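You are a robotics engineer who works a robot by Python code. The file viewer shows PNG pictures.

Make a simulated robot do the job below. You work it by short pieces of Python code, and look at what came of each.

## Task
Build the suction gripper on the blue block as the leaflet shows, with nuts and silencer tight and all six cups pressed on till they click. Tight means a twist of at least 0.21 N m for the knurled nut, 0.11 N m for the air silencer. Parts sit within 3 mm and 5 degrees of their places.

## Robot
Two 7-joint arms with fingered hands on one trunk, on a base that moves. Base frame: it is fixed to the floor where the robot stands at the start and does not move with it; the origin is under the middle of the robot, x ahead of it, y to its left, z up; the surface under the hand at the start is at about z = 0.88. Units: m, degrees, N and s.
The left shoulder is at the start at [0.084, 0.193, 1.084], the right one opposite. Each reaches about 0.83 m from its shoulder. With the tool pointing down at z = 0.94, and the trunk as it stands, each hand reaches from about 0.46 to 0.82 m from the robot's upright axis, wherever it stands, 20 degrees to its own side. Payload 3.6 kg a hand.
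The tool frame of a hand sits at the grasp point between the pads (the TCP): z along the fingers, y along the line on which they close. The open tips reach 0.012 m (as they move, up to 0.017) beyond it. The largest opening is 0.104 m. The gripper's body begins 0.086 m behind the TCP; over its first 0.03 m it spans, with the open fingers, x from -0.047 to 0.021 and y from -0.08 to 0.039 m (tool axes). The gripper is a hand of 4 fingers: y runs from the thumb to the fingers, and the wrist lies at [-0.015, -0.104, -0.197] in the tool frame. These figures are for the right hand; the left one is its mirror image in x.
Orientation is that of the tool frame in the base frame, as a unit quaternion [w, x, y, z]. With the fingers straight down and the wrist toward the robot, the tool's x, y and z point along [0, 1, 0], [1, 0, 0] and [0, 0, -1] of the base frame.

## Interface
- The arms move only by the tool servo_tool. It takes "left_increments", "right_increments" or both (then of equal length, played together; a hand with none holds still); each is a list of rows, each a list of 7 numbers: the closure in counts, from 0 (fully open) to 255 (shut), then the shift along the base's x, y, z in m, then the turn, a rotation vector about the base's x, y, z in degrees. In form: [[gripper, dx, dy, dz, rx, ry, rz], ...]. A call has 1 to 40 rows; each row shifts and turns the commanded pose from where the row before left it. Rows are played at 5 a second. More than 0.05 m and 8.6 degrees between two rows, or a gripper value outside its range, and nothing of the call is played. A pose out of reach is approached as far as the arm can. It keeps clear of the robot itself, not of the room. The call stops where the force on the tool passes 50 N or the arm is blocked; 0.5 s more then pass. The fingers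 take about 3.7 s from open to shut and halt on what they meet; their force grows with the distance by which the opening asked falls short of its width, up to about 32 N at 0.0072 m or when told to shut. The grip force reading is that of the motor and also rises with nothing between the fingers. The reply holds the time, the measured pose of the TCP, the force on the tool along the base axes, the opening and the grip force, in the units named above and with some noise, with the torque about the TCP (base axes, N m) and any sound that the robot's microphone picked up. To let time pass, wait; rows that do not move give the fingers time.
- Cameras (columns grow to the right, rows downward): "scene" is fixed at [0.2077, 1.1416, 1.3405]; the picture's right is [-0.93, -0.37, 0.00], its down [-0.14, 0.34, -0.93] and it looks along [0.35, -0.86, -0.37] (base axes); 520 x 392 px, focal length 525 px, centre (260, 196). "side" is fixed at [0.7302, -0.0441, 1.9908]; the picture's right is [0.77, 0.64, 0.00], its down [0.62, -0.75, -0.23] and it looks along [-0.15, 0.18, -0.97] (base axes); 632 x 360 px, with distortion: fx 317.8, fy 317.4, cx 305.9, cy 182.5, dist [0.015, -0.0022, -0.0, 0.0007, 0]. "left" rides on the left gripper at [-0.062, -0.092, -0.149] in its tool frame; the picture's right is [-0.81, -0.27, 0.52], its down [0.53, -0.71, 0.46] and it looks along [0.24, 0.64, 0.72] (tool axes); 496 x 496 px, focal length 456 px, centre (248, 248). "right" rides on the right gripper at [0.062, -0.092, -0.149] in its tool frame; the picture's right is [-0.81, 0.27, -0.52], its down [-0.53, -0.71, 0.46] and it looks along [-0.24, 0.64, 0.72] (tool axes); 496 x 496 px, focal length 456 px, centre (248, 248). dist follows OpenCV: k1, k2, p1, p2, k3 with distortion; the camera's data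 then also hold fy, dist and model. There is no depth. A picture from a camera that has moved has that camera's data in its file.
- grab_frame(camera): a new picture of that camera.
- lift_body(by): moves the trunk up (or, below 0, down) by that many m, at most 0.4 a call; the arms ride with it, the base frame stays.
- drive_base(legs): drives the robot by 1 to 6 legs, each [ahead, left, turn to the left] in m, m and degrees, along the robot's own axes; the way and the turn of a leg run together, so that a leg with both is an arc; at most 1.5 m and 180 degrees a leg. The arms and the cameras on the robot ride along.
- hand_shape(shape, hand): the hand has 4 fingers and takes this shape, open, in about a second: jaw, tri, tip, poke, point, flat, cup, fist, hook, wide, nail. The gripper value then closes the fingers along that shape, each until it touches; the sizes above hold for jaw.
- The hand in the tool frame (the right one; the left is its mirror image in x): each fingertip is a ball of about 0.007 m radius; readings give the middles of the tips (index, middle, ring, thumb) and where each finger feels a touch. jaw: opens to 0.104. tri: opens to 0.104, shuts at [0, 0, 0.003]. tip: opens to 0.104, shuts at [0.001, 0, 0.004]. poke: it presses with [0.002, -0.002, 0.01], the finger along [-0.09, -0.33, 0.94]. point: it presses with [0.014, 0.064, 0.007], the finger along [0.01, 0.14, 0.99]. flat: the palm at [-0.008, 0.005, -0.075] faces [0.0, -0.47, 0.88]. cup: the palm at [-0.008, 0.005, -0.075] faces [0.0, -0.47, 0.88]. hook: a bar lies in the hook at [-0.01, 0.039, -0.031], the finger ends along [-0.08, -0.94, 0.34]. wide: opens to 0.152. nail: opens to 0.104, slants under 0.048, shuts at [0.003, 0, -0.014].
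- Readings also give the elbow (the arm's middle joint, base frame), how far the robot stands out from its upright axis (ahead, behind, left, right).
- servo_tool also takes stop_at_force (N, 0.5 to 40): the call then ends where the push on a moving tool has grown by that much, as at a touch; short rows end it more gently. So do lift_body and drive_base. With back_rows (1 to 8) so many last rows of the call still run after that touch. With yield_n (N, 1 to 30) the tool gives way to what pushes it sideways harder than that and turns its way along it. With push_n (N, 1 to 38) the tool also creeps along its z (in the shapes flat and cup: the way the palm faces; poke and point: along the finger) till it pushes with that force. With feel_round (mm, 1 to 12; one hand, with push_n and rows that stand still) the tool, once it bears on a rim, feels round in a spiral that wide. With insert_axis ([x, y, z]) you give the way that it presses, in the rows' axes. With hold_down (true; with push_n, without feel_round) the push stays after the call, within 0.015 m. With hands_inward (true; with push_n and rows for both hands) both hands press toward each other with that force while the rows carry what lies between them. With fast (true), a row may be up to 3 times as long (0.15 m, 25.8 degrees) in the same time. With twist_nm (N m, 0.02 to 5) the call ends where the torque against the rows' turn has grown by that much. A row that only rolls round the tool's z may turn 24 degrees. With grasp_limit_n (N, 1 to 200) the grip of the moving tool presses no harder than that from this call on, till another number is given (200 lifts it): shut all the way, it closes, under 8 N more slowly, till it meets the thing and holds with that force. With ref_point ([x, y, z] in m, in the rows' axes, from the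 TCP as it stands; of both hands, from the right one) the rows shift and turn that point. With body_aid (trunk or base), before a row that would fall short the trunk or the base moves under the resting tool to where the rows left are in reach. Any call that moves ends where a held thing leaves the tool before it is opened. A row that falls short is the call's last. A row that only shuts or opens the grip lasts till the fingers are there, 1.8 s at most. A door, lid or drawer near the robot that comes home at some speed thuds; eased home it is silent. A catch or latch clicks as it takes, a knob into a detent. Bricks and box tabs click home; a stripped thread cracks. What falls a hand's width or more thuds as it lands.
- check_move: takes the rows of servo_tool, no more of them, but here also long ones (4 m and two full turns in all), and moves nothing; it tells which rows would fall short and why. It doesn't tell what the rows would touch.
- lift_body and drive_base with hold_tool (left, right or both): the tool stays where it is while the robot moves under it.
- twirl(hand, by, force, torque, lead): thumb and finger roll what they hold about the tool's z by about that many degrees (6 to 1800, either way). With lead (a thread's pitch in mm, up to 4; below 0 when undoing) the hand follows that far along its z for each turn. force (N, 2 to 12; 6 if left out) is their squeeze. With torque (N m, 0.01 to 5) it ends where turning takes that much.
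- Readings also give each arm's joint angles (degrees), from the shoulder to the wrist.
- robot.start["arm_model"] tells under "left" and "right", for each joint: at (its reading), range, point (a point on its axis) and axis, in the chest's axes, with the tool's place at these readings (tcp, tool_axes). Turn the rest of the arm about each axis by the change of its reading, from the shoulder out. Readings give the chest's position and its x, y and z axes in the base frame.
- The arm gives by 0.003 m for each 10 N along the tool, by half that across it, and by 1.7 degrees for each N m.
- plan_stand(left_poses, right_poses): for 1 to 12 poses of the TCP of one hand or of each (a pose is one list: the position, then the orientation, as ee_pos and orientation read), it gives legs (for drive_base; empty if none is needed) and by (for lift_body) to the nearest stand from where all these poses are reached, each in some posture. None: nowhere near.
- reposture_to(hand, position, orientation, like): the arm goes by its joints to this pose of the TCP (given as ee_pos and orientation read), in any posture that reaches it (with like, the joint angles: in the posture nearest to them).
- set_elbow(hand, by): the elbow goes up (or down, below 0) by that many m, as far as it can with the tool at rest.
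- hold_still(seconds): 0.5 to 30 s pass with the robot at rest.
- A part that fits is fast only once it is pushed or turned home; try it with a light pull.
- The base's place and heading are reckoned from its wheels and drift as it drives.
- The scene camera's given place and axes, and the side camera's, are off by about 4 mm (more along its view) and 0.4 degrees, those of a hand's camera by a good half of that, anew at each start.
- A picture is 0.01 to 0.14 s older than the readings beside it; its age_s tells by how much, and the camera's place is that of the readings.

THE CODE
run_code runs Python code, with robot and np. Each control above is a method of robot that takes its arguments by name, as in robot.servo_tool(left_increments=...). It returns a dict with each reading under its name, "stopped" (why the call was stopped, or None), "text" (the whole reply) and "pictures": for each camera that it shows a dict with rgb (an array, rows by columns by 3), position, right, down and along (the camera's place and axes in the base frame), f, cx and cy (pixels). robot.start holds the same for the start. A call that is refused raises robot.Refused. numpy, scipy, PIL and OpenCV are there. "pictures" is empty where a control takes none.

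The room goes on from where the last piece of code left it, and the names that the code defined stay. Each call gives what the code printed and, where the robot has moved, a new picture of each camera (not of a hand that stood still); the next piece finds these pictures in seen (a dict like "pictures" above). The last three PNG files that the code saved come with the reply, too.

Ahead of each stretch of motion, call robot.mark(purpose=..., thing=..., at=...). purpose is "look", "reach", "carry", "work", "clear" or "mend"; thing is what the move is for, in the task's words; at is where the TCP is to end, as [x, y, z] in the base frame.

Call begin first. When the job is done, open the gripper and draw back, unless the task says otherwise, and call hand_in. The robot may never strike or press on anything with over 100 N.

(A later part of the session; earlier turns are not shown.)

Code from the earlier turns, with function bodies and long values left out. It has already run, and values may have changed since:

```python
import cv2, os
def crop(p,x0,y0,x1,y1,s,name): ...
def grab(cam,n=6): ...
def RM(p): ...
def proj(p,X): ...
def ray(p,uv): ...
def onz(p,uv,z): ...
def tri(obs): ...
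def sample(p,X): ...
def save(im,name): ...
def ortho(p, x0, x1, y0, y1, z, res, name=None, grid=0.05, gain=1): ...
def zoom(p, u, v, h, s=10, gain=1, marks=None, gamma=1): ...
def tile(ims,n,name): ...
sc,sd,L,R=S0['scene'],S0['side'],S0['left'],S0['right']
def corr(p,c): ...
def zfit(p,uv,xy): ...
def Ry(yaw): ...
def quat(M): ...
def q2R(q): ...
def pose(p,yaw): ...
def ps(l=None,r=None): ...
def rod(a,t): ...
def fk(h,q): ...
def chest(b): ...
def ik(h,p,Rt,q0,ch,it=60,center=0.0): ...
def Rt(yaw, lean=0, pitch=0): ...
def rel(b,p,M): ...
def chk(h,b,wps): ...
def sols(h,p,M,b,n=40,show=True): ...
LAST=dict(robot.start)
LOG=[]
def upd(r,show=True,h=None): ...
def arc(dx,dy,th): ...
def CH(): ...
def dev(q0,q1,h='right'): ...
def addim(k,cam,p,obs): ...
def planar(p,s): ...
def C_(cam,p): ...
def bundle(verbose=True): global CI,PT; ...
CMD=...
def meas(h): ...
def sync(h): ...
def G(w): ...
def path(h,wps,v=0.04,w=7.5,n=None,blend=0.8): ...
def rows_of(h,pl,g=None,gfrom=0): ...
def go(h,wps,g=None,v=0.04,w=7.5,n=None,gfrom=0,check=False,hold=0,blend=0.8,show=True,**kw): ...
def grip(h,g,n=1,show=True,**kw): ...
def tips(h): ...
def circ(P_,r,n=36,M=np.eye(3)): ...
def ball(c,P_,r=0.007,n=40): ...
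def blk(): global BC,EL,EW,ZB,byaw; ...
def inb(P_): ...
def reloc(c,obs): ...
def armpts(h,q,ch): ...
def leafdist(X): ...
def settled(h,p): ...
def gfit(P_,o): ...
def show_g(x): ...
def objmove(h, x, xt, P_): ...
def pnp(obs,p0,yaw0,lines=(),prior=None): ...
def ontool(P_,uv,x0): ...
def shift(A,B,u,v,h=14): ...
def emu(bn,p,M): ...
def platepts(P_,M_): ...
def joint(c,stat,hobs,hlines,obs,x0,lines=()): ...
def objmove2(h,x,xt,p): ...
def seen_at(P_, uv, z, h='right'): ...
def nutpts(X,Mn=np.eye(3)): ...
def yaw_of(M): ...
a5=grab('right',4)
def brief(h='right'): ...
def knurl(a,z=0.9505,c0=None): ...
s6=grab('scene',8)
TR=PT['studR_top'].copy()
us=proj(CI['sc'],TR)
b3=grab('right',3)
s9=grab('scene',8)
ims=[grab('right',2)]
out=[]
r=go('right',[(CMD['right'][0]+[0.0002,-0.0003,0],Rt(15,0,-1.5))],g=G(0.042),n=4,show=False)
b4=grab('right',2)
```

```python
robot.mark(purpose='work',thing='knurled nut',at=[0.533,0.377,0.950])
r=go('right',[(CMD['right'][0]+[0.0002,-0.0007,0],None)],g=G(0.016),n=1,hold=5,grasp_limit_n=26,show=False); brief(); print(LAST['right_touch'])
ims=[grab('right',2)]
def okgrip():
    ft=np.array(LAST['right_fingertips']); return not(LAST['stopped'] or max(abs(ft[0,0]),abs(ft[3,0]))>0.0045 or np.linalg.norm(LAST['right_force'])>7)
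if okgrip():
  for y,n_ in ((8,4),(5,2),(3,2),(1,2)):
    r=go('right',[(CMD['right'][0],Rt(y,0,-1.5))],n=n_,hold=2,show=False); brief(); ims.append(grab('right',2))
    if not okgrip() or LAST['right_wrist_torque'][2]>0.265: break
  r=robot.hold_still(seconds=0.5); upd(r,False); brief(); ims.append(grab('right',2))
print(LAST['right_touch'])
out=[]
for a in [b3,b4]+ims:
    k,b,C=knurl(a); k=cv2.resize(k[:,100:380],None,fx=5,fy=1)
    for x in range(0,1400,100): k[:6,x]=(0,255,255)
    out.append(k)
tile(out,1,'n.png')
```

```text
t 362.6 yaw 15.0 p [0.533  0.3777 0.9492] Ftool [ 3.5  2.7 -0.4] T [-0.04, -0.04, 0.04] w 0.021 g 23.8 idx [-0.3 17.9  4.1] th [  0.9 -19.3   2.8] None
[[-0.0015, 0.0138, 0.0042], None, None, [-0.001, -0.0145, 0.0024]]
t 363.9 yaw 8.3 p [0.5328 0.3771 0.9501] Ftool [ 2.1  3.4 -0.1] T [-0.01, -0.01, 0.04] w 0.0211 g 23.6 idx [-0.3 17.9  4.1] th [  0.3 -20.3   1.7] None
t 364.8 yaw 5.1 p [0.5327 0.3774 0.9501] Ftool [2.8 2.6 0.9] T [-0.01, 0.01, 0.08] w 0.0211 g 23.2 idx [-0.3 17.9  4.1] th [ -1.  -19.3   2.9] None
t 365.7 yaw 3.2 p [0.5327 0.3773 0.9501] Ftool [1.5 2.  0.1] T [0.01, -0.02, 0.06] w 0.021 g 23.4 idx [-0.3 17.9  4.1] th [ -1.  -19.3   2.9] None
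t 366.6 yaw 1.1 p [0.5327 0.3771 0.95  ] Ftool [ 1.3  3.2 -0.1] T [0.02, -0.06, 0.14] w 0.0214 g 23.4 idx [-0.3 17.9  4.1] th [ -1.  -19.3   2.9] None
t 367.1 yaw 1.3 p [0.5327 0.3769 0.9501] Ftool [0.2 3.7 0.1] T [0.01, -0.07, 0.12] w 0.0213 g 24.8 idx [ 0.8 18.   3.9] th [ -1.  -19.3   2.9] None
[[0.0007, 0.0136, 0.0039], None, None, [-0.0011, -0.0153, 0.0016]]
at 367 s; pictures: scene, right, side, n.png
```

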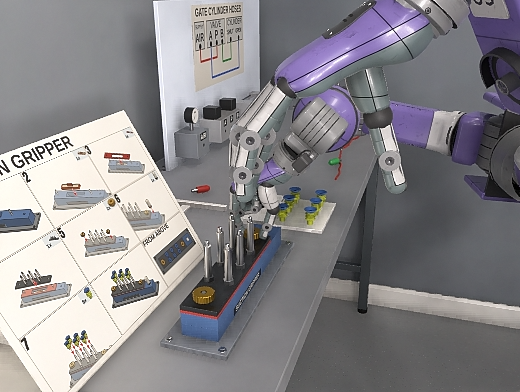

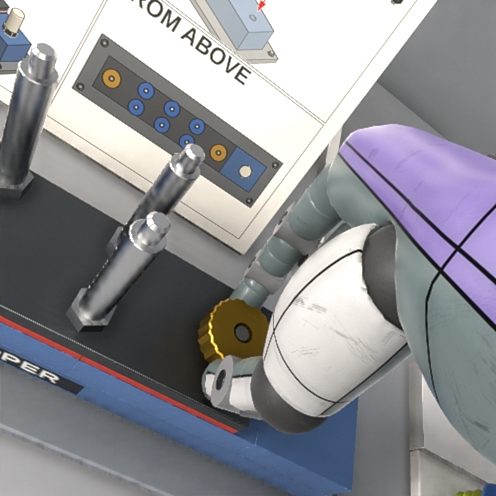

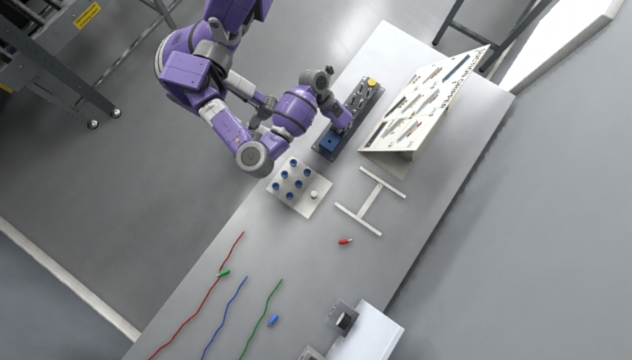

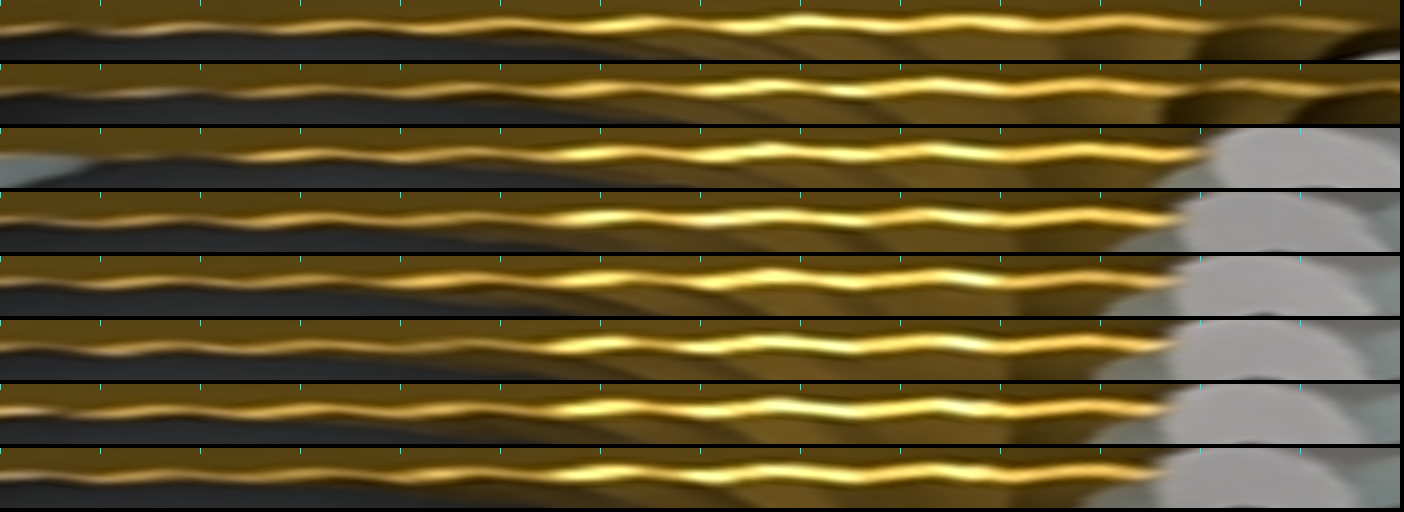

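```python
ims=[]
for y,n_ in ((-3,3),(-5.5,2),(-7.5,2),(-9.5,2),(-11.5,2),(-13.5,2)):
    r=go('right',[(CMD['right'][0],Rt(y,0,-1.5))],n=n_,hold=2,show=False); brief(); ims.append(grab('right',2))
    if not okgrip() or LAST['right_wrist_torque'][2]>0.265: break
r=robot.hold_still(seconds=0.5); upd(r,False); brief(); ims.append(grab('right',2))
print(LAST['right_touch'])
out=[]
for a in [b3,b4]+ims:
    k,b,C=knurl(a); k=cv2.resize(k[:,100:380],None,fx=5,fy=1)
    for x in range(0,1400,100): k[:6,x]=(0,255,255)
    out.append(k)
tile(out,1,'n.png')
```

```text
t 368.4 yaw -2.5 p [0.533  0.3759 0.9502] Ftool [-0.7  2.  -0.8] T [0.0, -0.04, 0.15] w 0.0211 g 23.4 idx [ 0.4 16.9  3. ] th [ -1.  -19.3   2.9] None
t 369.6 yaw -5.2 p [0.5333 0.3757 0.9502] Ftool [0.5 2.1 1.1] T [0.06, -0.01, 0.24] w 0.0207 g 23.9 idx [ 0.1 16.9  3.8] th [  0.8 -19.3   2. ] None
t 370.9 yaw -7.1 p [0.5331 0.3759 0.9502] Ftool [-1.   2.  -0.3] T [0.02, -0.02, 0.27] w 0.0205 g 21.3 idx [ 0.1 16.9  3.8] th [  0.8 -19.3   2. ] None
t 371.4 yaw -7.2 p [0.5325 0.3763 0.9489] Ftool [-2.1  2.2 -0. ] T [0.01, -0.01, 0.22] w 0.0211 g 23.6 idx [ 0.2 16.6  4.4] th [  1.1 -19.5   1.8] None
[[0.0002, 0.0141, 0.0038], None, None, [0.0023, -0.0149, 0.0021]]
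at 371 s; pictures: scene, right, side, n.png
```

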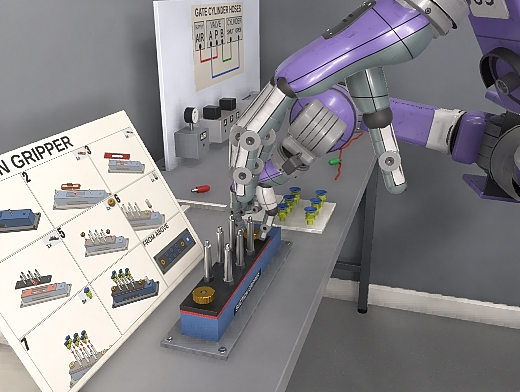

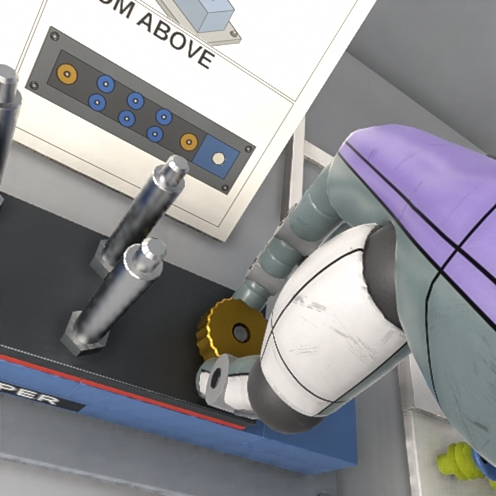

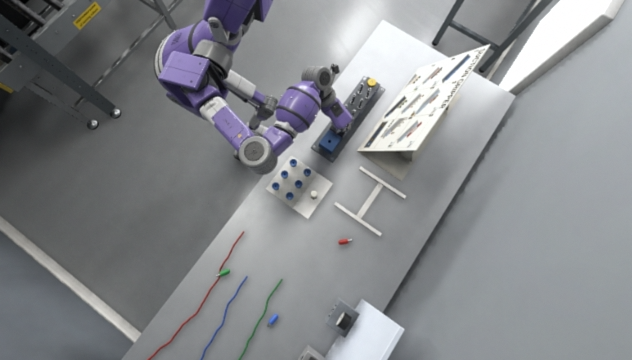

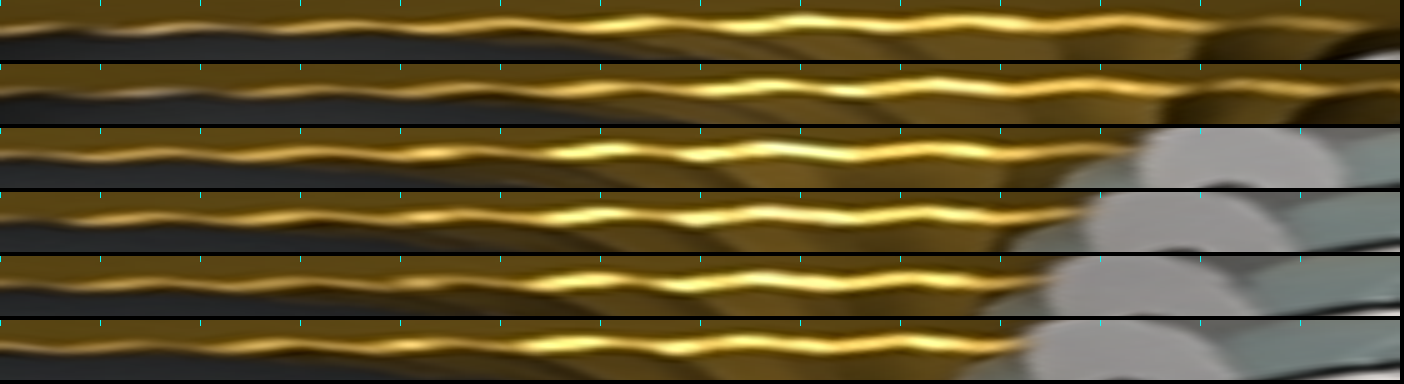

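```python
ims=[]; TT=[]
for y,n_ in ((-10.5,2),(-13,2),(-15.5,2),(-18,2)):
    r=go('right',[(CMD['right'][0],Rt(y,0,-1.5))],g=G(0.0128),n=n_,hold=2,show=False); brief(); ims.append(grab('right',2)); TT.append(LAST['right_wrist_torque'][2])
    if not okgrip() or TT[-1]>0.295 or (len(TT)>1 and np.mean(TT[-2:])>0.265): break
r=robot.hold_still(seconds=0.5); upd(r,False); brief(); ims.append(grab('right',2))
print(LAST['right_touch'])
out=[]
for a in [b3,b4]+ims:
    k,b,C=knurl(a); k=cv2.resize(k[:,100:380],None,fx=5,fy=1)
    for x in range(0,1400,100): k[:6,x]=(0,255,255)
    out.append(k)
tile(out,1,'n.png')
```

```text
t 372.4 yaw -10.0 p [0.5326 0.3768 0.9489] Ftool [1.6 2.5 0.1] T [-0.02, -0.03, 0.27] w 0.0203 g 25.9 idx [ 0.4 17.3  4.2] th [ -0.2 -19.8   1.8] None
t 373.3 yaw -12.4 p [0.5326 0.3768 0.949 ] Ftool [ 2.   1.9 -0.1] T [0.05, -0.02, 0.3] w 0.0205 g 25.7 idx [ 0.4 17.3  4.2] th [ -0.2 -19.8   1.8] None
t 373.8 yaw -12.4 p [0.5326 0.3768 0.949 ] Ftool [ 1.7  2.4 -0.8] T [0.0, 0.0, 0.28] w 0.0204 g 25.8 idx [ 0.4 17.3  4.2] th [ -0.2 -19.8   1.8] None
[[-0.0007, 0.0143, 0.0039], None, None, [0.0005, -0.0155, 0.0014]]
at 374 s; pictures: scene, right, side, n.png
```

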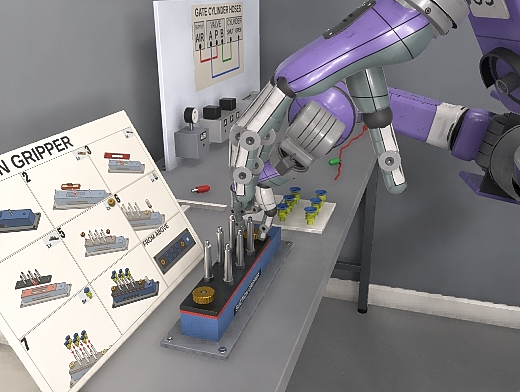

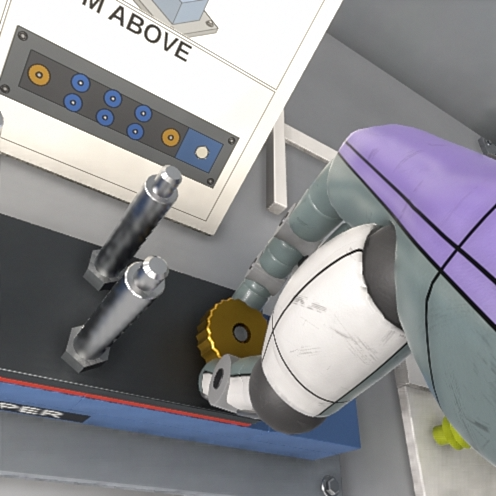

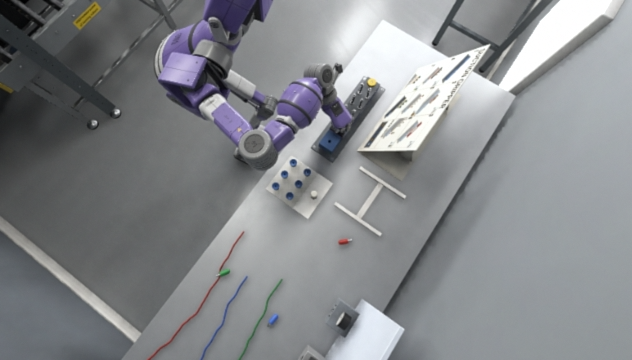

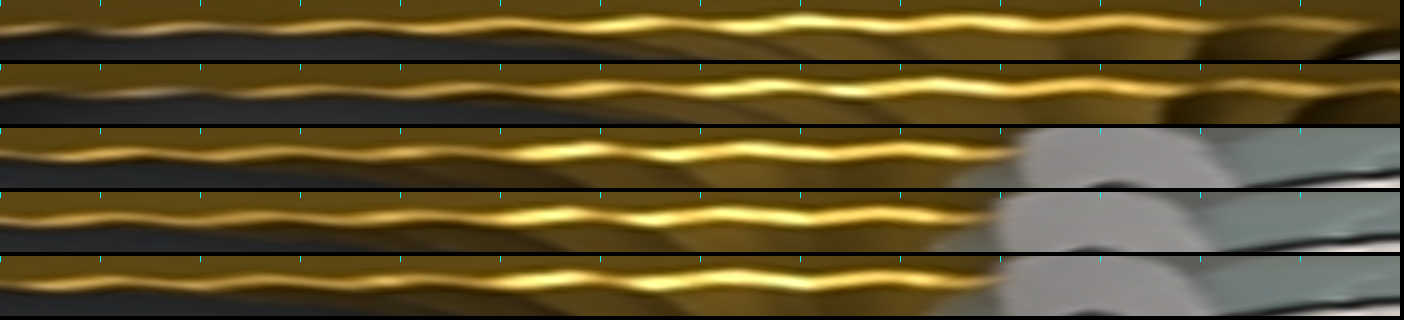

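```python
K2=ims[-1]
robot.mark(purpose='clear',thing='knurled nut',at=[0.533,0.377,0.97])
r=go('right',[(CMD['right'][0],Rt(-8,0,-1.5))],g=G(0.040),n=4,show=False); brief()
SI=PT['sil_top'].copy(); print(SI)
hov=np.r_[SI[0]-0.0008,SI[1],0.957]
robot.mark(purpose='reach',thing='air silencer',at=[SI[0],SI[1],0.926])
p0=CMD['right'][0]
wp=[(np.r_[p0[:2],0.995],Rt(-5,0,-1.5)),([0.605,0.16,0.995],Rt(23,0,-1.5)),(hov,Rt(25,0,-1.5))]
r=go('right',wp,v=0.022,hold=1,check=True)
d1=grab('right',4); s10=grab('scene',10)
c=C_('right',d1); uv=proj(c,SI); us=proj(CI['sc'],SI); print(uv,us,settled('right',d1)[0])
tile([zoom(d1,uv[0],uv[1],60,5,marks=proj(c,circ(SI,0.01))),zoom(s10,us[0],us[1],25,12,marks=proj(CI['sc'],np.r_[circ(SI,0.01,12),tips('right')[[0,3]]]))],2,'n.png')
```

```text
t 375.8 yaw -7.9 p [0.535  0.3775 0.9492] Ftool [ 0.7 -1.4  0.4] T [0.02, 0.0, -0.03] w 0.04 g 0.2 idx [ 0.  27.   3.9] th [ -0.3 -27.8   3. ] None
[0.6153 0.1347 0.9324]
t: 379.5
right_ee_pos: [0.6149, 0.136, 0.9581]
right_orientation: [0.008, 0.539, 0.842, 0.01]
right_force: [-0.1, 0.4, 0.7]
right_wrist_torque: [-0.03, -0.01, 0.02]
right_width: 0.04
right_grasp_force: 0.0
right_shape: tip
right_fingertips: [[0.0, 0.027, 0.0039], [-0.009, -0.0043, -0.0468], [-0.0254, -0.0071, -0.0544], [-0.0003, -0.0278, 0.003]]
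right_joint angles: [134.1, 81.1, -88.9, 108.7, 79.5, -65.1, 25.1]
right_elbow: [0.3112, -0.111, 1.0962]
right joints allow a turn about the tool's z of: [170.0, -150.0]
stopped: None | err mm [0.4 1.3 1.1] deg [-0.16 -0.03 -0.25]
[213.8389 356.6387] [261.1016 188.7485] [0.6158 0.1358 0.957 ]
at 380 s; pictures: scene, right, side, n.png
```

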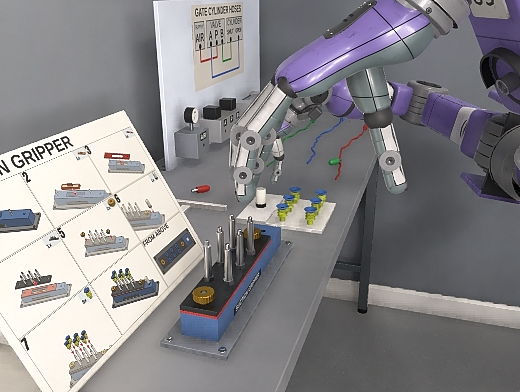

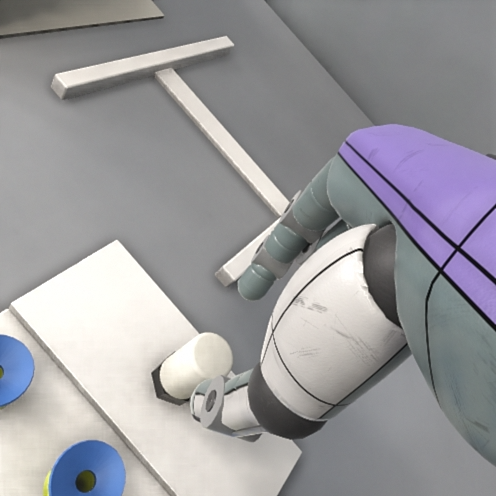

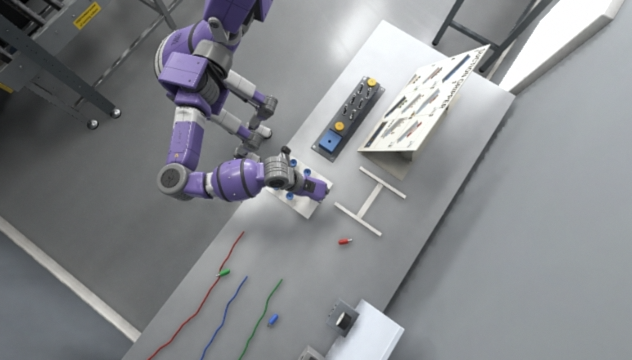

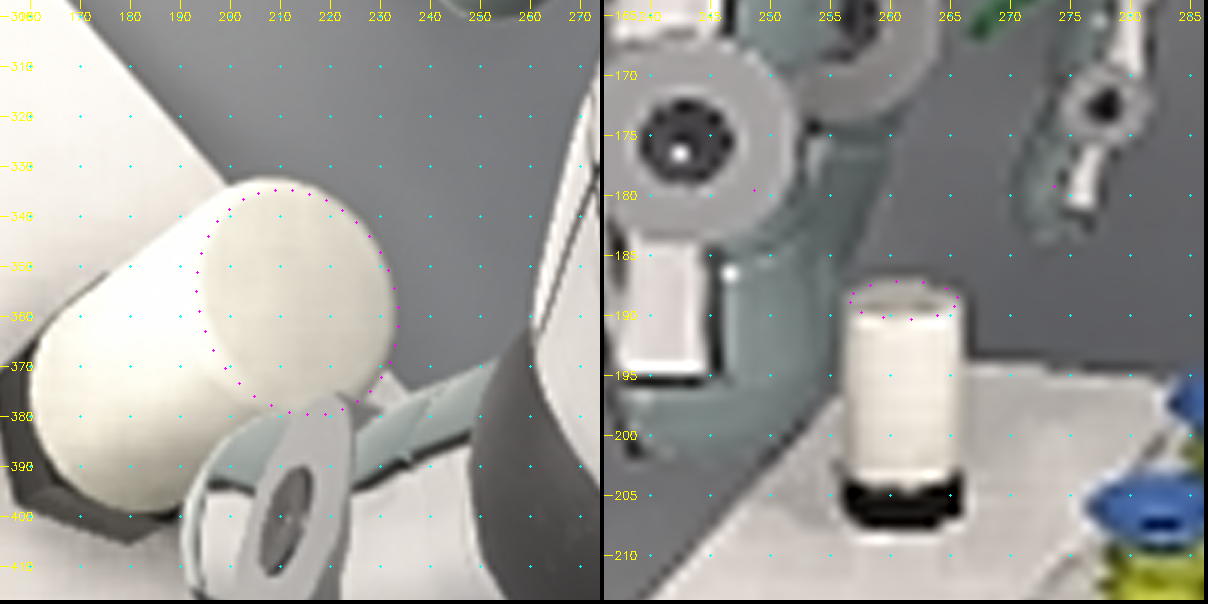

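```python
off=seen_at(d1,(212.5,355.5),0.9324); print(off)
CMD['right'][0]=(meas('right')[0]+settled('right',d1)[0])/2
tg=np.r_[CMD['right'][0][:2]+off[:2],0.926]; print(tg)
r=go('right',[(tg+[0,0,0.018],None),(tg,None)],g=G(0.034),v=0.006,stop_at_force=4,show=False); brief()
d2=grab('right',2)
r=grip('right',G(0.010),n=5,grasp_limit_n=9,show=False); brief(); print(LAST['right_touch'])
d3=grab('right',2)
if 0.014<LAST['right_width']<0.022 and okgrip():
    robot.mark(purpose='carry',thing='air silencer',at=[0.538,0.3196,0.965])
    r=go('right',[(tg+[0,0,0.03],None)],v=0.005,stop_at_force=5,show=False); brief(); print(LAST['right_touch'])
d4=grab('right',2); s11=grab('scene',10)
tile([zoom(a,235,335,60,4) for a in (d2,d3,d4)]+[zoom(s11,us[0],us[1],24,10)],2,'n.png')
```

```text
[-0.0003 -0.0004 -0.0251]
[0.615  0.1355 0.926 ]
t 381.6 yaw 24.7 p [0.6152 0.1365 0.9259] Ftool [-0.7  0.   0. ] T [0.0, -0.02, 0.01] w 0.0317 g 0.0 idx [ 0.  23.7  3.4] th [ -0.3 -25.    3.5] None
t 383.6 yaw 24.7 p [0.6152 0.1364 0.9258] Ftool [-0.8  0.   1.3] T [0.0, -0.02, 0.03] w 0.02 g 9.0 idx [ 0.2 14.1  3.7] th [  0.  -15.9   2.4] None
[[0.0004, 0.0106, 0.0033], None, None, [-0.0006, -0.0112, 0.0028]]
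t 385.9 yaw 24.7 p [0.6143 0.1358 0.9558] Ftool [-0.4 -1.1  0.5] T [-0.01, 0.0, -0.01] w 0.02 g 9.3 idx [ 0.2 14.1  3.7] th [  0.  -15.9   2.4] None
[[0.0008, 0.0109, 0.003], None, None, [-0.0017, -0.0109, 0.0029]]
at 386 s; pictures: scene, right, side, n.png
```

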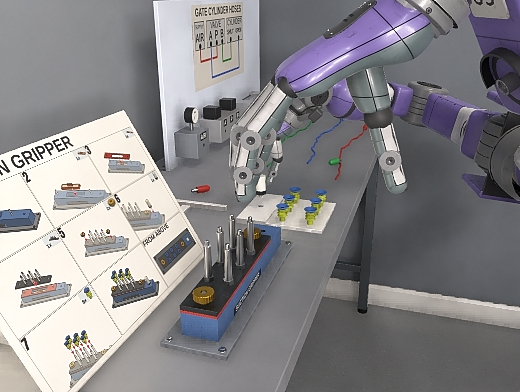

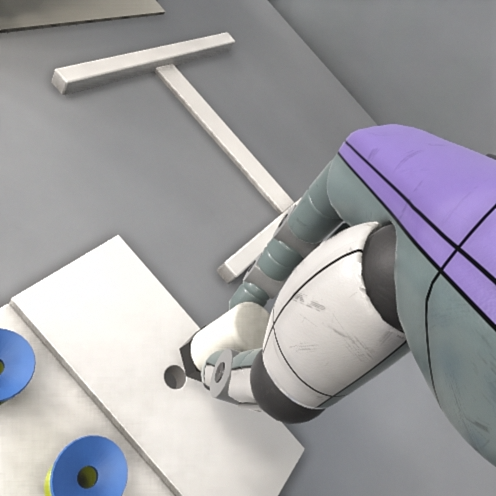

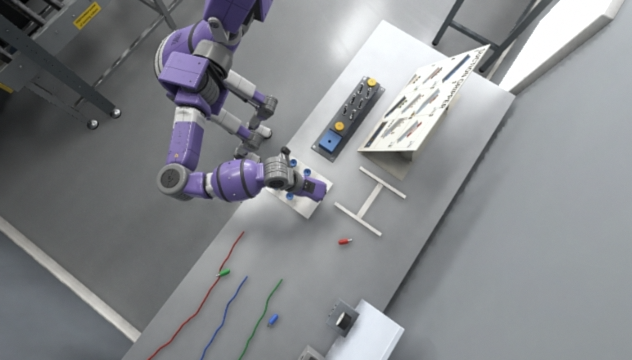

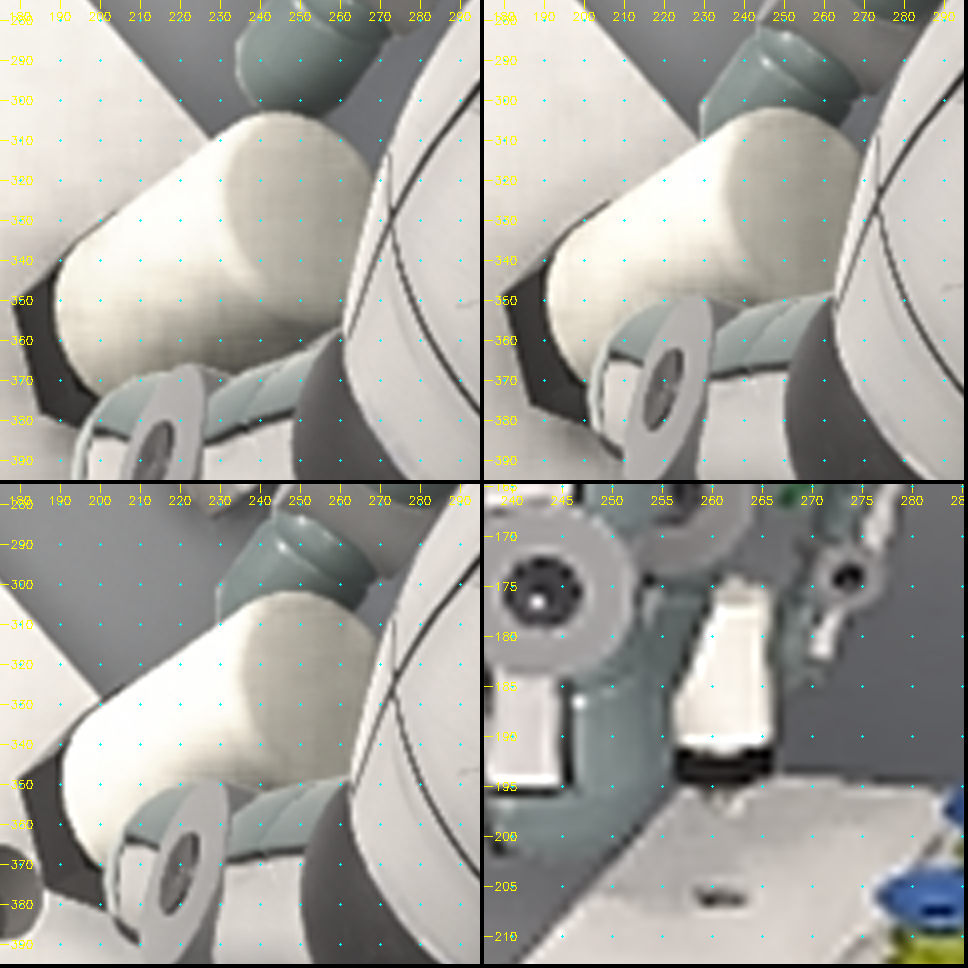

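```python
SH=PT['sil_hole'].copy()
hov=np.r_[SH[0]-0.0008,SH[1]+0.0002,CMD['right'][0][2]+ZB-0.8907]
r=go('right',[(CMD['right'][0]+[-0.01,0.025,0.035],None),(hov+[0.005,-0.012,0.005],None),(hov,None)],v=0.02,hold=1,check=True)
d5=grab('right',4); s12=grab('scene',10)
c=C_('right',d5); us=proj(CI['sc'],SH)
print(settled('right',d4)[0],settled('right',d5)[0],proj(c,SH))
tile([zoom(d4,200,360,45,6),zoom(d5,200,360,45,6),zoom(s12,us[0],us[1]-20,27,10,marks=proj(CI['sc'],np.linspace(SH,SH+[0,0,0.08],17)))],3,'n.png')
```

```text
t: 388.9
right_ee_pos: [0.5373, 0.3192, 0.9895]
right_orientation: [0.009, 0.539, 0.842, 0.01]
right_force: [-0.2, 0.2, 0.0]
right_wrist_torque: [0.01, 0.03, -0.01]
right_width: 0.02
right_grasp_force: 8.7
right_shape: tip
right_fingertips: [[0.0002, 0.0141, 0.0037], [-0.0081, -0.0022, -0.0594], [-0.0244, -0.0055, -0.0662], [0.0, -0.0159, 0.0024]]
right_touch: [[-0.0002, 0.011, 0.0032], -, -, [-0.0014, -0.0111, 0.0032]]
right_joint angles: [139.3, 56.9, -88.2, 121.9, 71.4, -79.4, 61.9]
right_elbow: [0.3929, -0.0189, 1.1393]
right joints allow a turn about the tool's z of: [140.0, -200.0]
stopped: None | err mm [ 0.1 -0.6  0.4] deg [-0.22 -0.12 -0.25]
[0.6145 0.1346 0.954 ] [0.5375 0.32   0.9877] [176.5778 378.4658]
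at 389 s; pictures: scene, right, side, n.png
```

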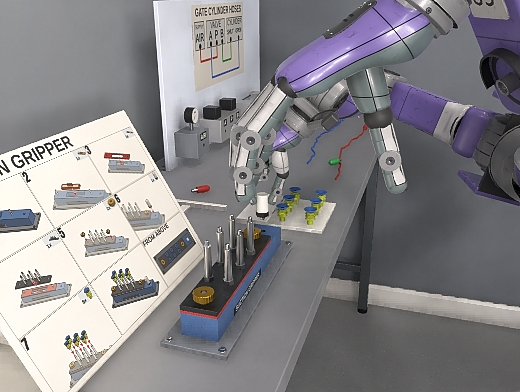

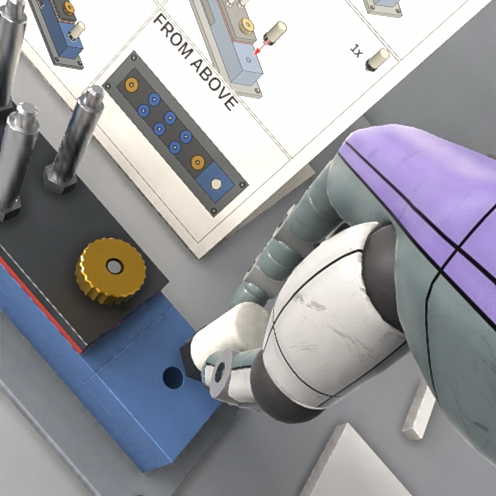

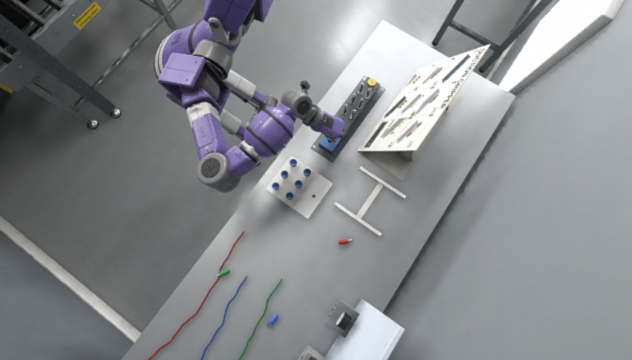

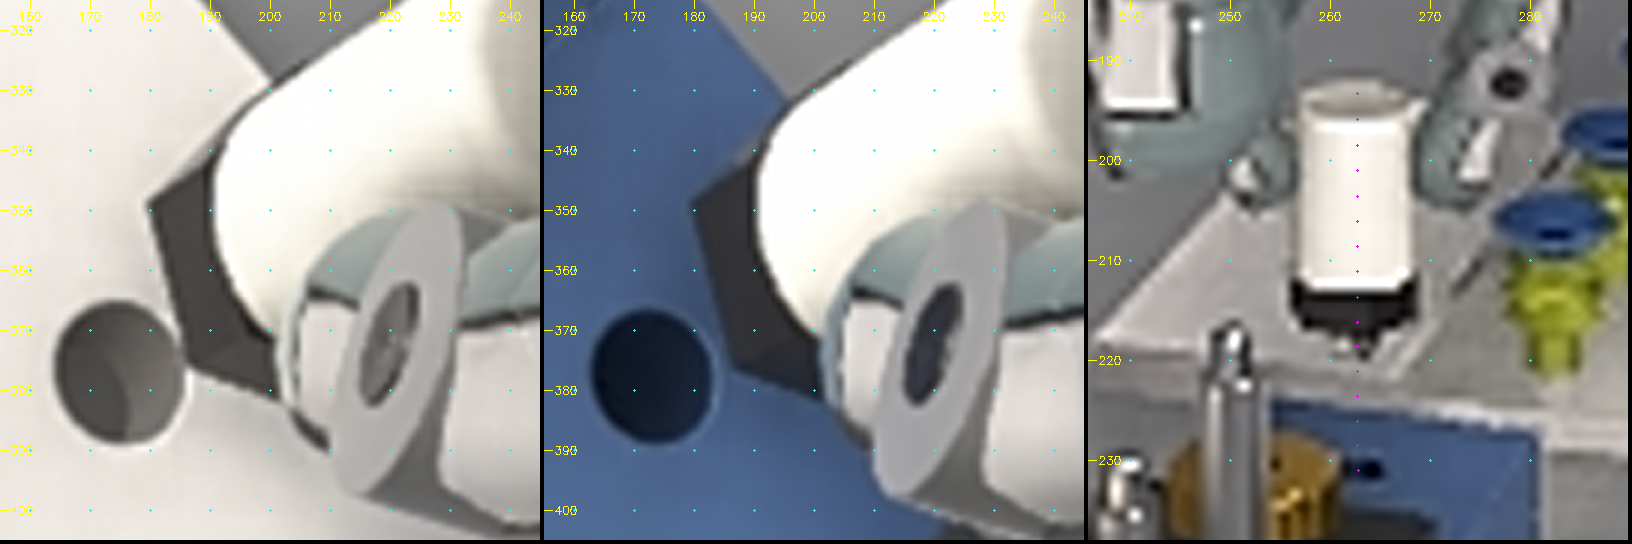

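```python
o1=seen_at(d5,(172.9,377.8),ZB); o2=seen_at(d5,(175.8,376.8),ZB); print(o1,o2,o1-o2)
p0=CMD['right'][0]+[-0.0008,0.0010,0]
r=go('right',[(np.r_[p0[:2],0.970],None)],v=0.006,show=False); brief()
r=go('right',[(np.r_[p0[:2],0.957],None)],v=0.0012,stop_at_force=2.5,show=False); brief(); print(LAST['right_touch'])
d6=grab('right',3); s13=grab('scene',10)
tile([zoom(d3,215,350,45,6),zoom(d6,215,350,45,6),zoom(s13,us[0],us[1]-12,27,10,marks=proj(CI['sc'],np.linspace(SH,SH+[0,0,0.08],17)))],3,'n.png')
```

```text
[-0.0003  0.001  -0.0648] [ 0.0013  0.0004 -0.0648] [-0.0016  0.0006  0.    ]
t 390.3 yaw 24.7 p [0.5352 0.3201 0.9702] Ftool [ 0.7  1.3 -1.1] T [-0.02, -0.03, 0.0] w 0.0199 g 9.3 idx [ 0.2 14.1  3.7] th [ -1.9 -15.6   1.8] None
t 392.8 yaw 24.7 p [0.5361 0.3198 0.9619] Ftool [-1.2  0.1 -0.4] T [-0.01, -0.06, 0.0] w 0.0199 g 8.4 idx [ 0.2 14.1  3.7] th [  0.  -16.4   1.7] stopped in row 10 (right hand): the force on the tool changed by as much as was asked; the commanded pose now lies on the row's line, as far along as the tool got
[[-0.0006, 0.0107, 0.0038], None, None, [-0.0011, -0.0106, 0.0026]]
at 393 s; pictures: scene, right, side, n.png
```

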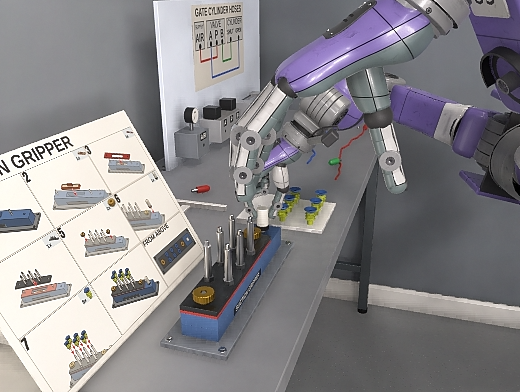

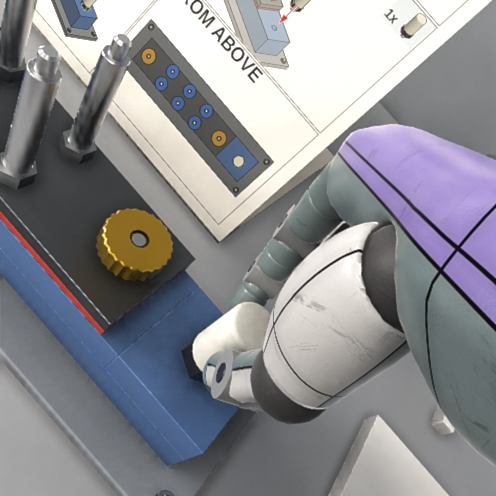

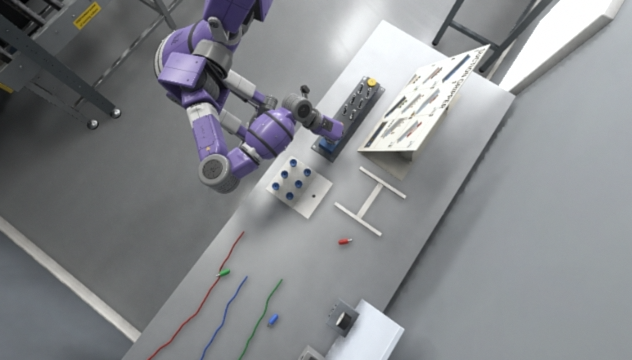

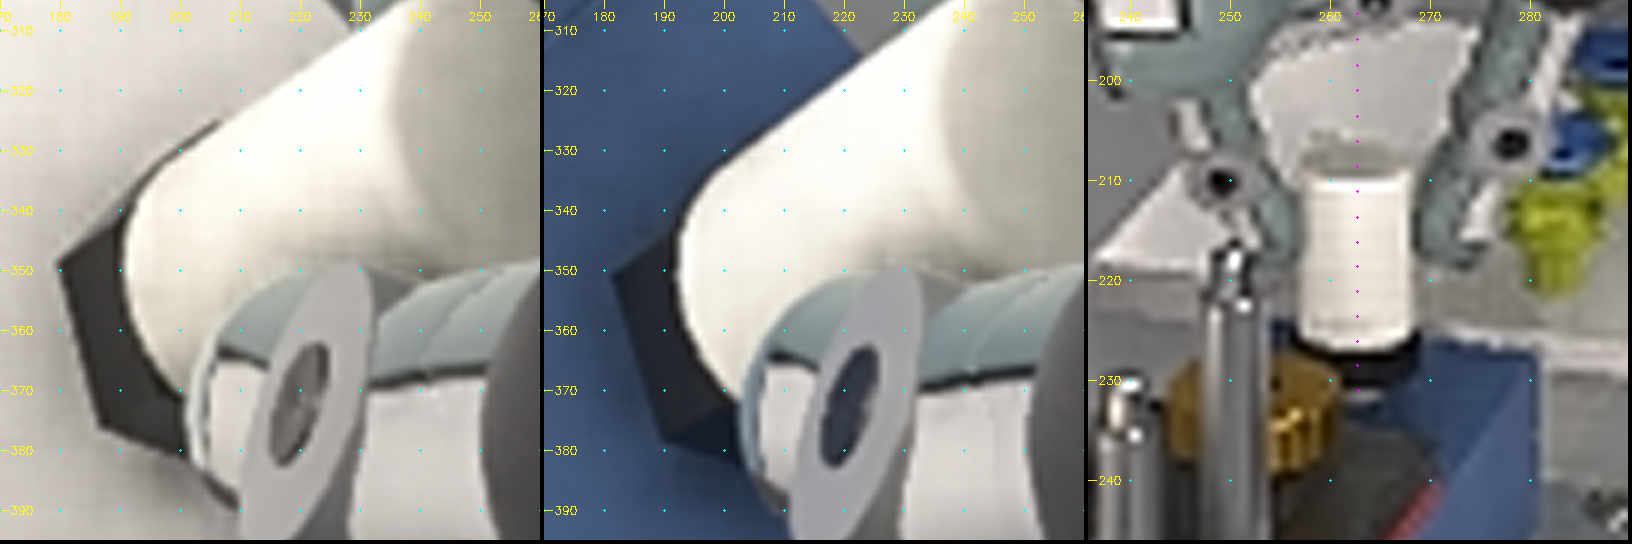

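```python
robot.mark(purpose='work',thing='air silencer',at=[0.5366,0.3192,0.959])
r=go('right',[(CMD['right'][0]+[0.0004,-0.0008,-0.0004],None)],n=1,show=False); brief()
r=robot.twirl(hand='right',by=360,force=6,lead=1.3); upd(r,False); brief(); print(r['text'][-100:])
d7=grab('right',3); s14=grab('scene',10)
tile([zoom(d7,215,350,45,6),zoom(s13,us[0],us[1]-12,27,10),zoom(s14,us[0],us[1]-12,27,10,marks=proj(CI['sc'],np.linspace(SH,SH+[0,0,0.08],17)))],3,'n.png')
```

```text
t 393.1 yaw 24.7 p [0.5361 0.3199 0.9619] Ftool [-1.8 -0.2 -0.8] T [0.02, 0.02, -0.01] w 0.0199 g 9.0 idx [ 0.2 14.1  3.7] th [  0.  -16.4   1.7] None
t 411.7 yaw 24.7 p [0.5367 0.3198 0.9599] Ftool [-0.2 -0.7  0.3] T [0.01, -0.03, 0.01] w 0.0257 g 0.1 idx [ 5.2 19.4  4.3] th [ -5.4 -19.4   3.1] None
0.2822, -0.5526], [-0.3386, 0.9409, 0.0], [0.5199, 0.1871, 0.8335]]
fingers rolled: 360.0
strokes: 9
at 412 s; pictures: scene, right, side, n.png
```

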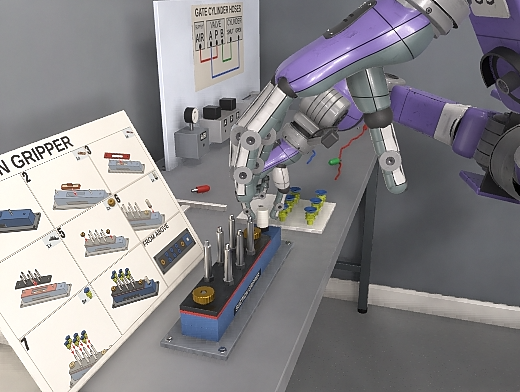

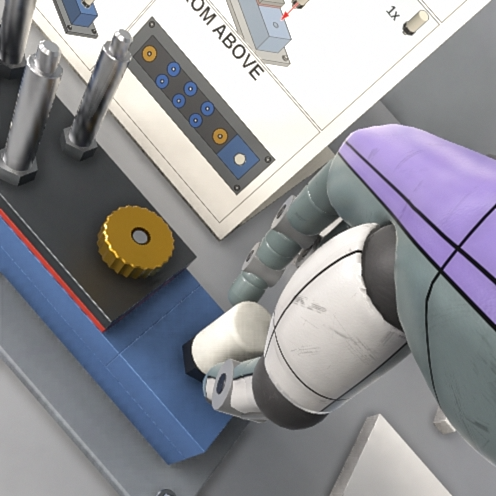

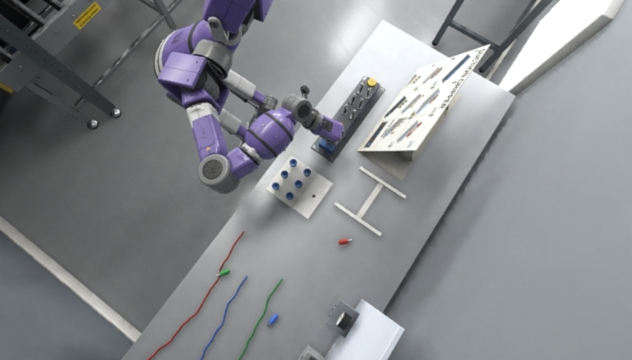

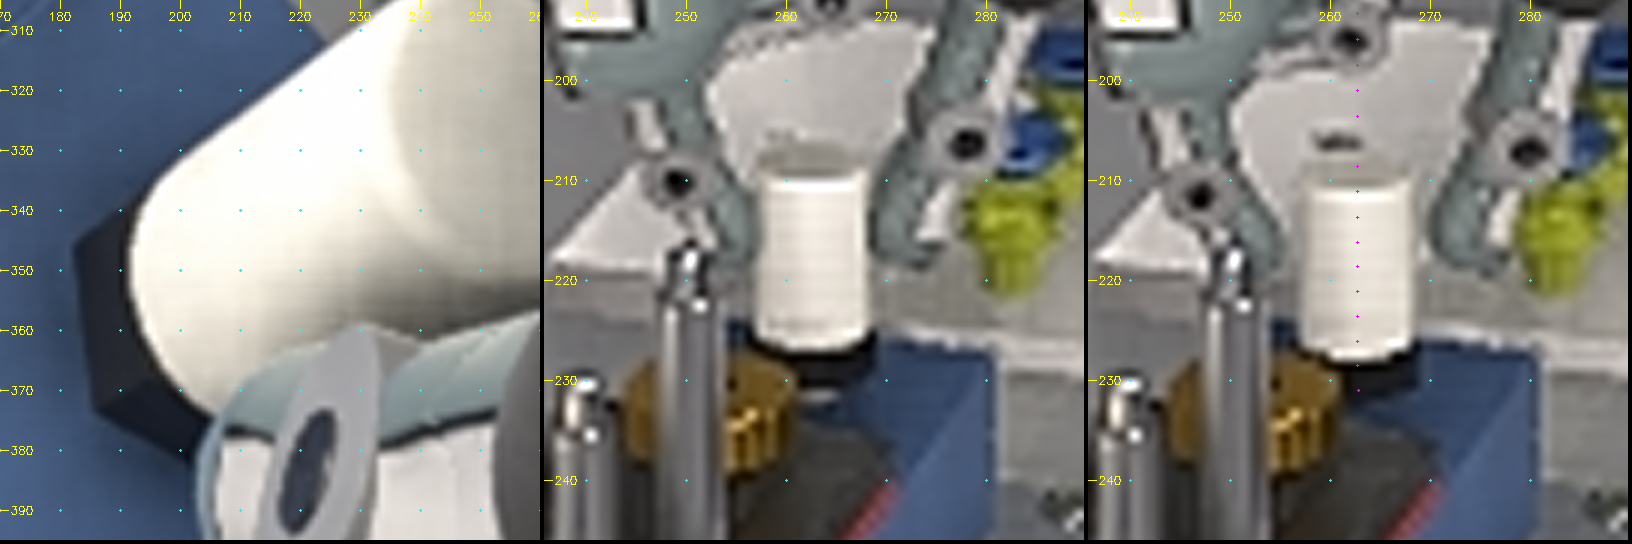

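```python
r=robot.twirl(hand='right',by=1200,force=6,lead=1.4); upd(r,False); brief(); print(r['text'][-130:])
d8=grab('right',3); s15=grab('scene',10)
tile([zoom(d8,225,340,50,5.4),zoom(s14,us[0],us[1]-12,27,10),zoom(s15,us[0],us[1]-12,27,10,marks=proj(CI['sc'],circ(SH+[0,0,0.0417],0.01,12)))],3,'n.png')
```

```text
t 496.7 yaw 112.4 p [0.5291 0.3254 0.9566] Ftool [ 0.7  0.9 -0.6] T [0.0, -0.04, 0.01] w 0.0497 g 0.1 idx [ 0.  30.9  3.2] th [ -1.  -33.    2.9] it turns too hard, or the strokes slip, at about 0.21 N m
0], [0.5199, 0.1871, 0.8335]]
fingers rolled: 853.0
strokes: 18
stopped: it turns too hard, or the strokes slip, at about 0.21 N m
at 497 s; pictures: scene, right, side, n.png
```

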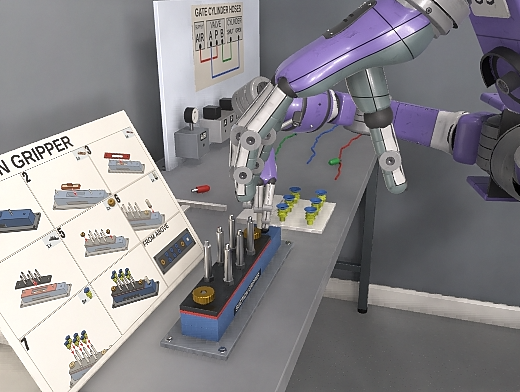

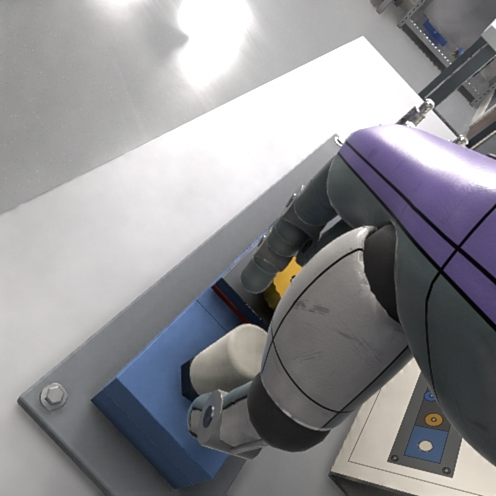

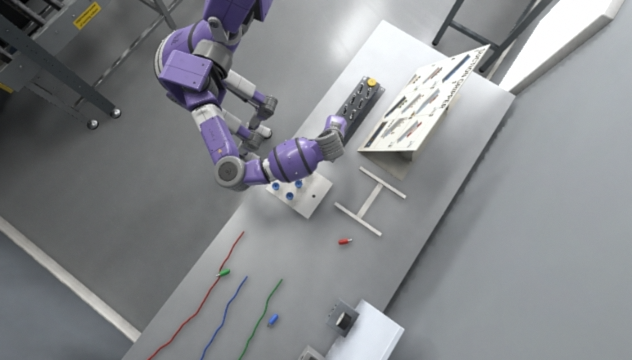

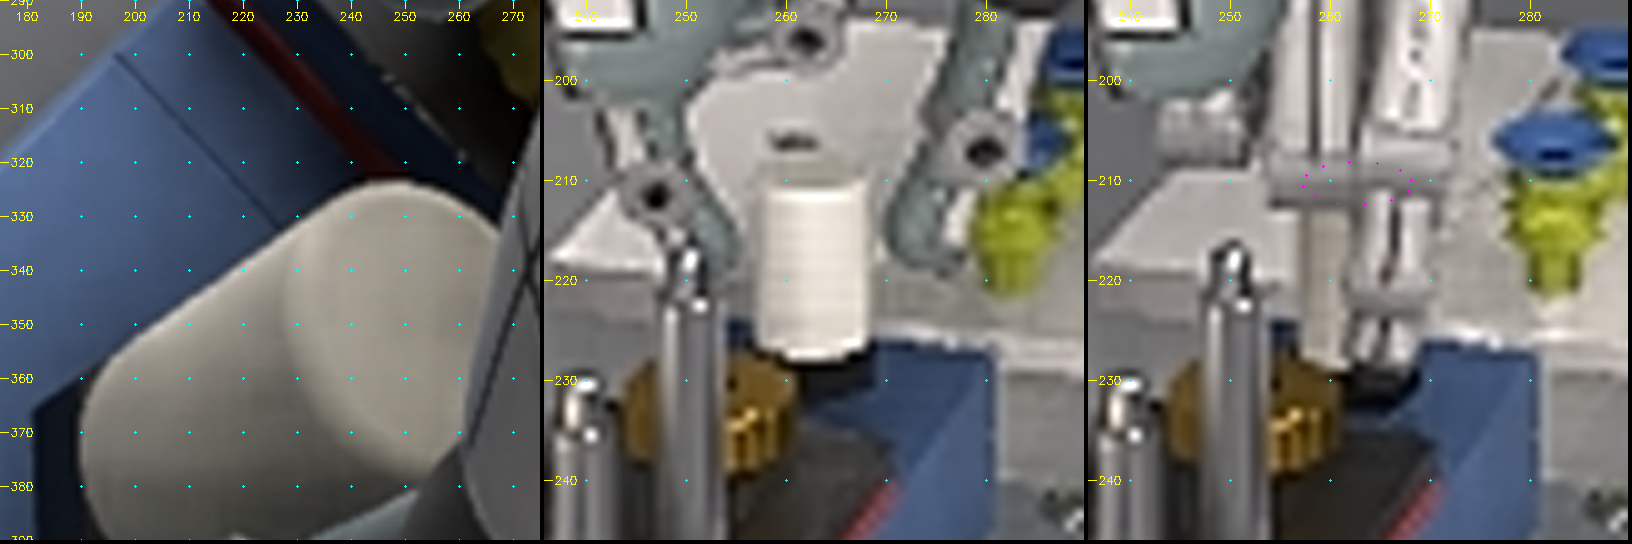

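```python
print(r['text'][r['text'].find('right_ee'):])
print([ (i,l) for i,L in enumerate(LOG) for l in L.split('\n') if any(w in l.lower() for w in('sound','crack','click','thud','heard','microphone'))])
sd2=grab('side',10)
def dif(a,b): return np.clip(np.abs(a['rgb']-b['rgb'])*4,0,255).astype(np.uint8)
tile([cv2.resize(dif(sd2,sd),None,fx=1.5,fy=1.5),cv2.resize(dif(s15,s6),None,fx=1.4,fy=1.4)],2,'n.png')
print(seen_at(d8,(251.5,351),0.9655),settled('right',d8)[0])
```

```text
right_ee_pos: [0.5291, 0.3254, 0.9566]
right_orientation: [-0.004, -0.194, 0.981, 0.011]
right_force: [-1.0, 0.5, 0.6]
right_mean force: [0.63, 0.54, 0.06]
right_wrist_torque: [0.0, -0.04, 0.01]
right_width: 0.0497
right_grasp_force: 0.1
right_shape: tip
right_fingertips: [[0.0, 0.0309, 0.0032], [-0.0088, -0.0033, -0.0464], [-0.0244, -0.0069, -0.0568], [-0.001, -0.033, 0.0029]]
right_joint angles: [124.8, 51.9, -79.5, 91.0, 121.7, -78.2, -53.4]
right_elbow: [0.4127, 0.0066, 1.0926]
trunk travel left (down, up): [-0.314, 0.222]
robot x, y, heading: [-0.0109, 0.2986, 19.9]
stands out: [0.588, 0.282, 0.524, 0.491]
chest position: [0.0548, 0.3229, 1.0954]
chest axes: [[0.7842, 0.2822, -0.5526], [-0.3386, 0.9409, 0.0], [0.5199, 0.1871, 0.8335]]
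fingers rolled: 853.0
strokes: 18
stopped: it turns too hard, or the strokes slip, at about 0.21 N m
[]
[ 0.0054 -0.0087  0.0094] [0.5304 0.3272 0.9555]
at 497 s; pictures: n.png
```

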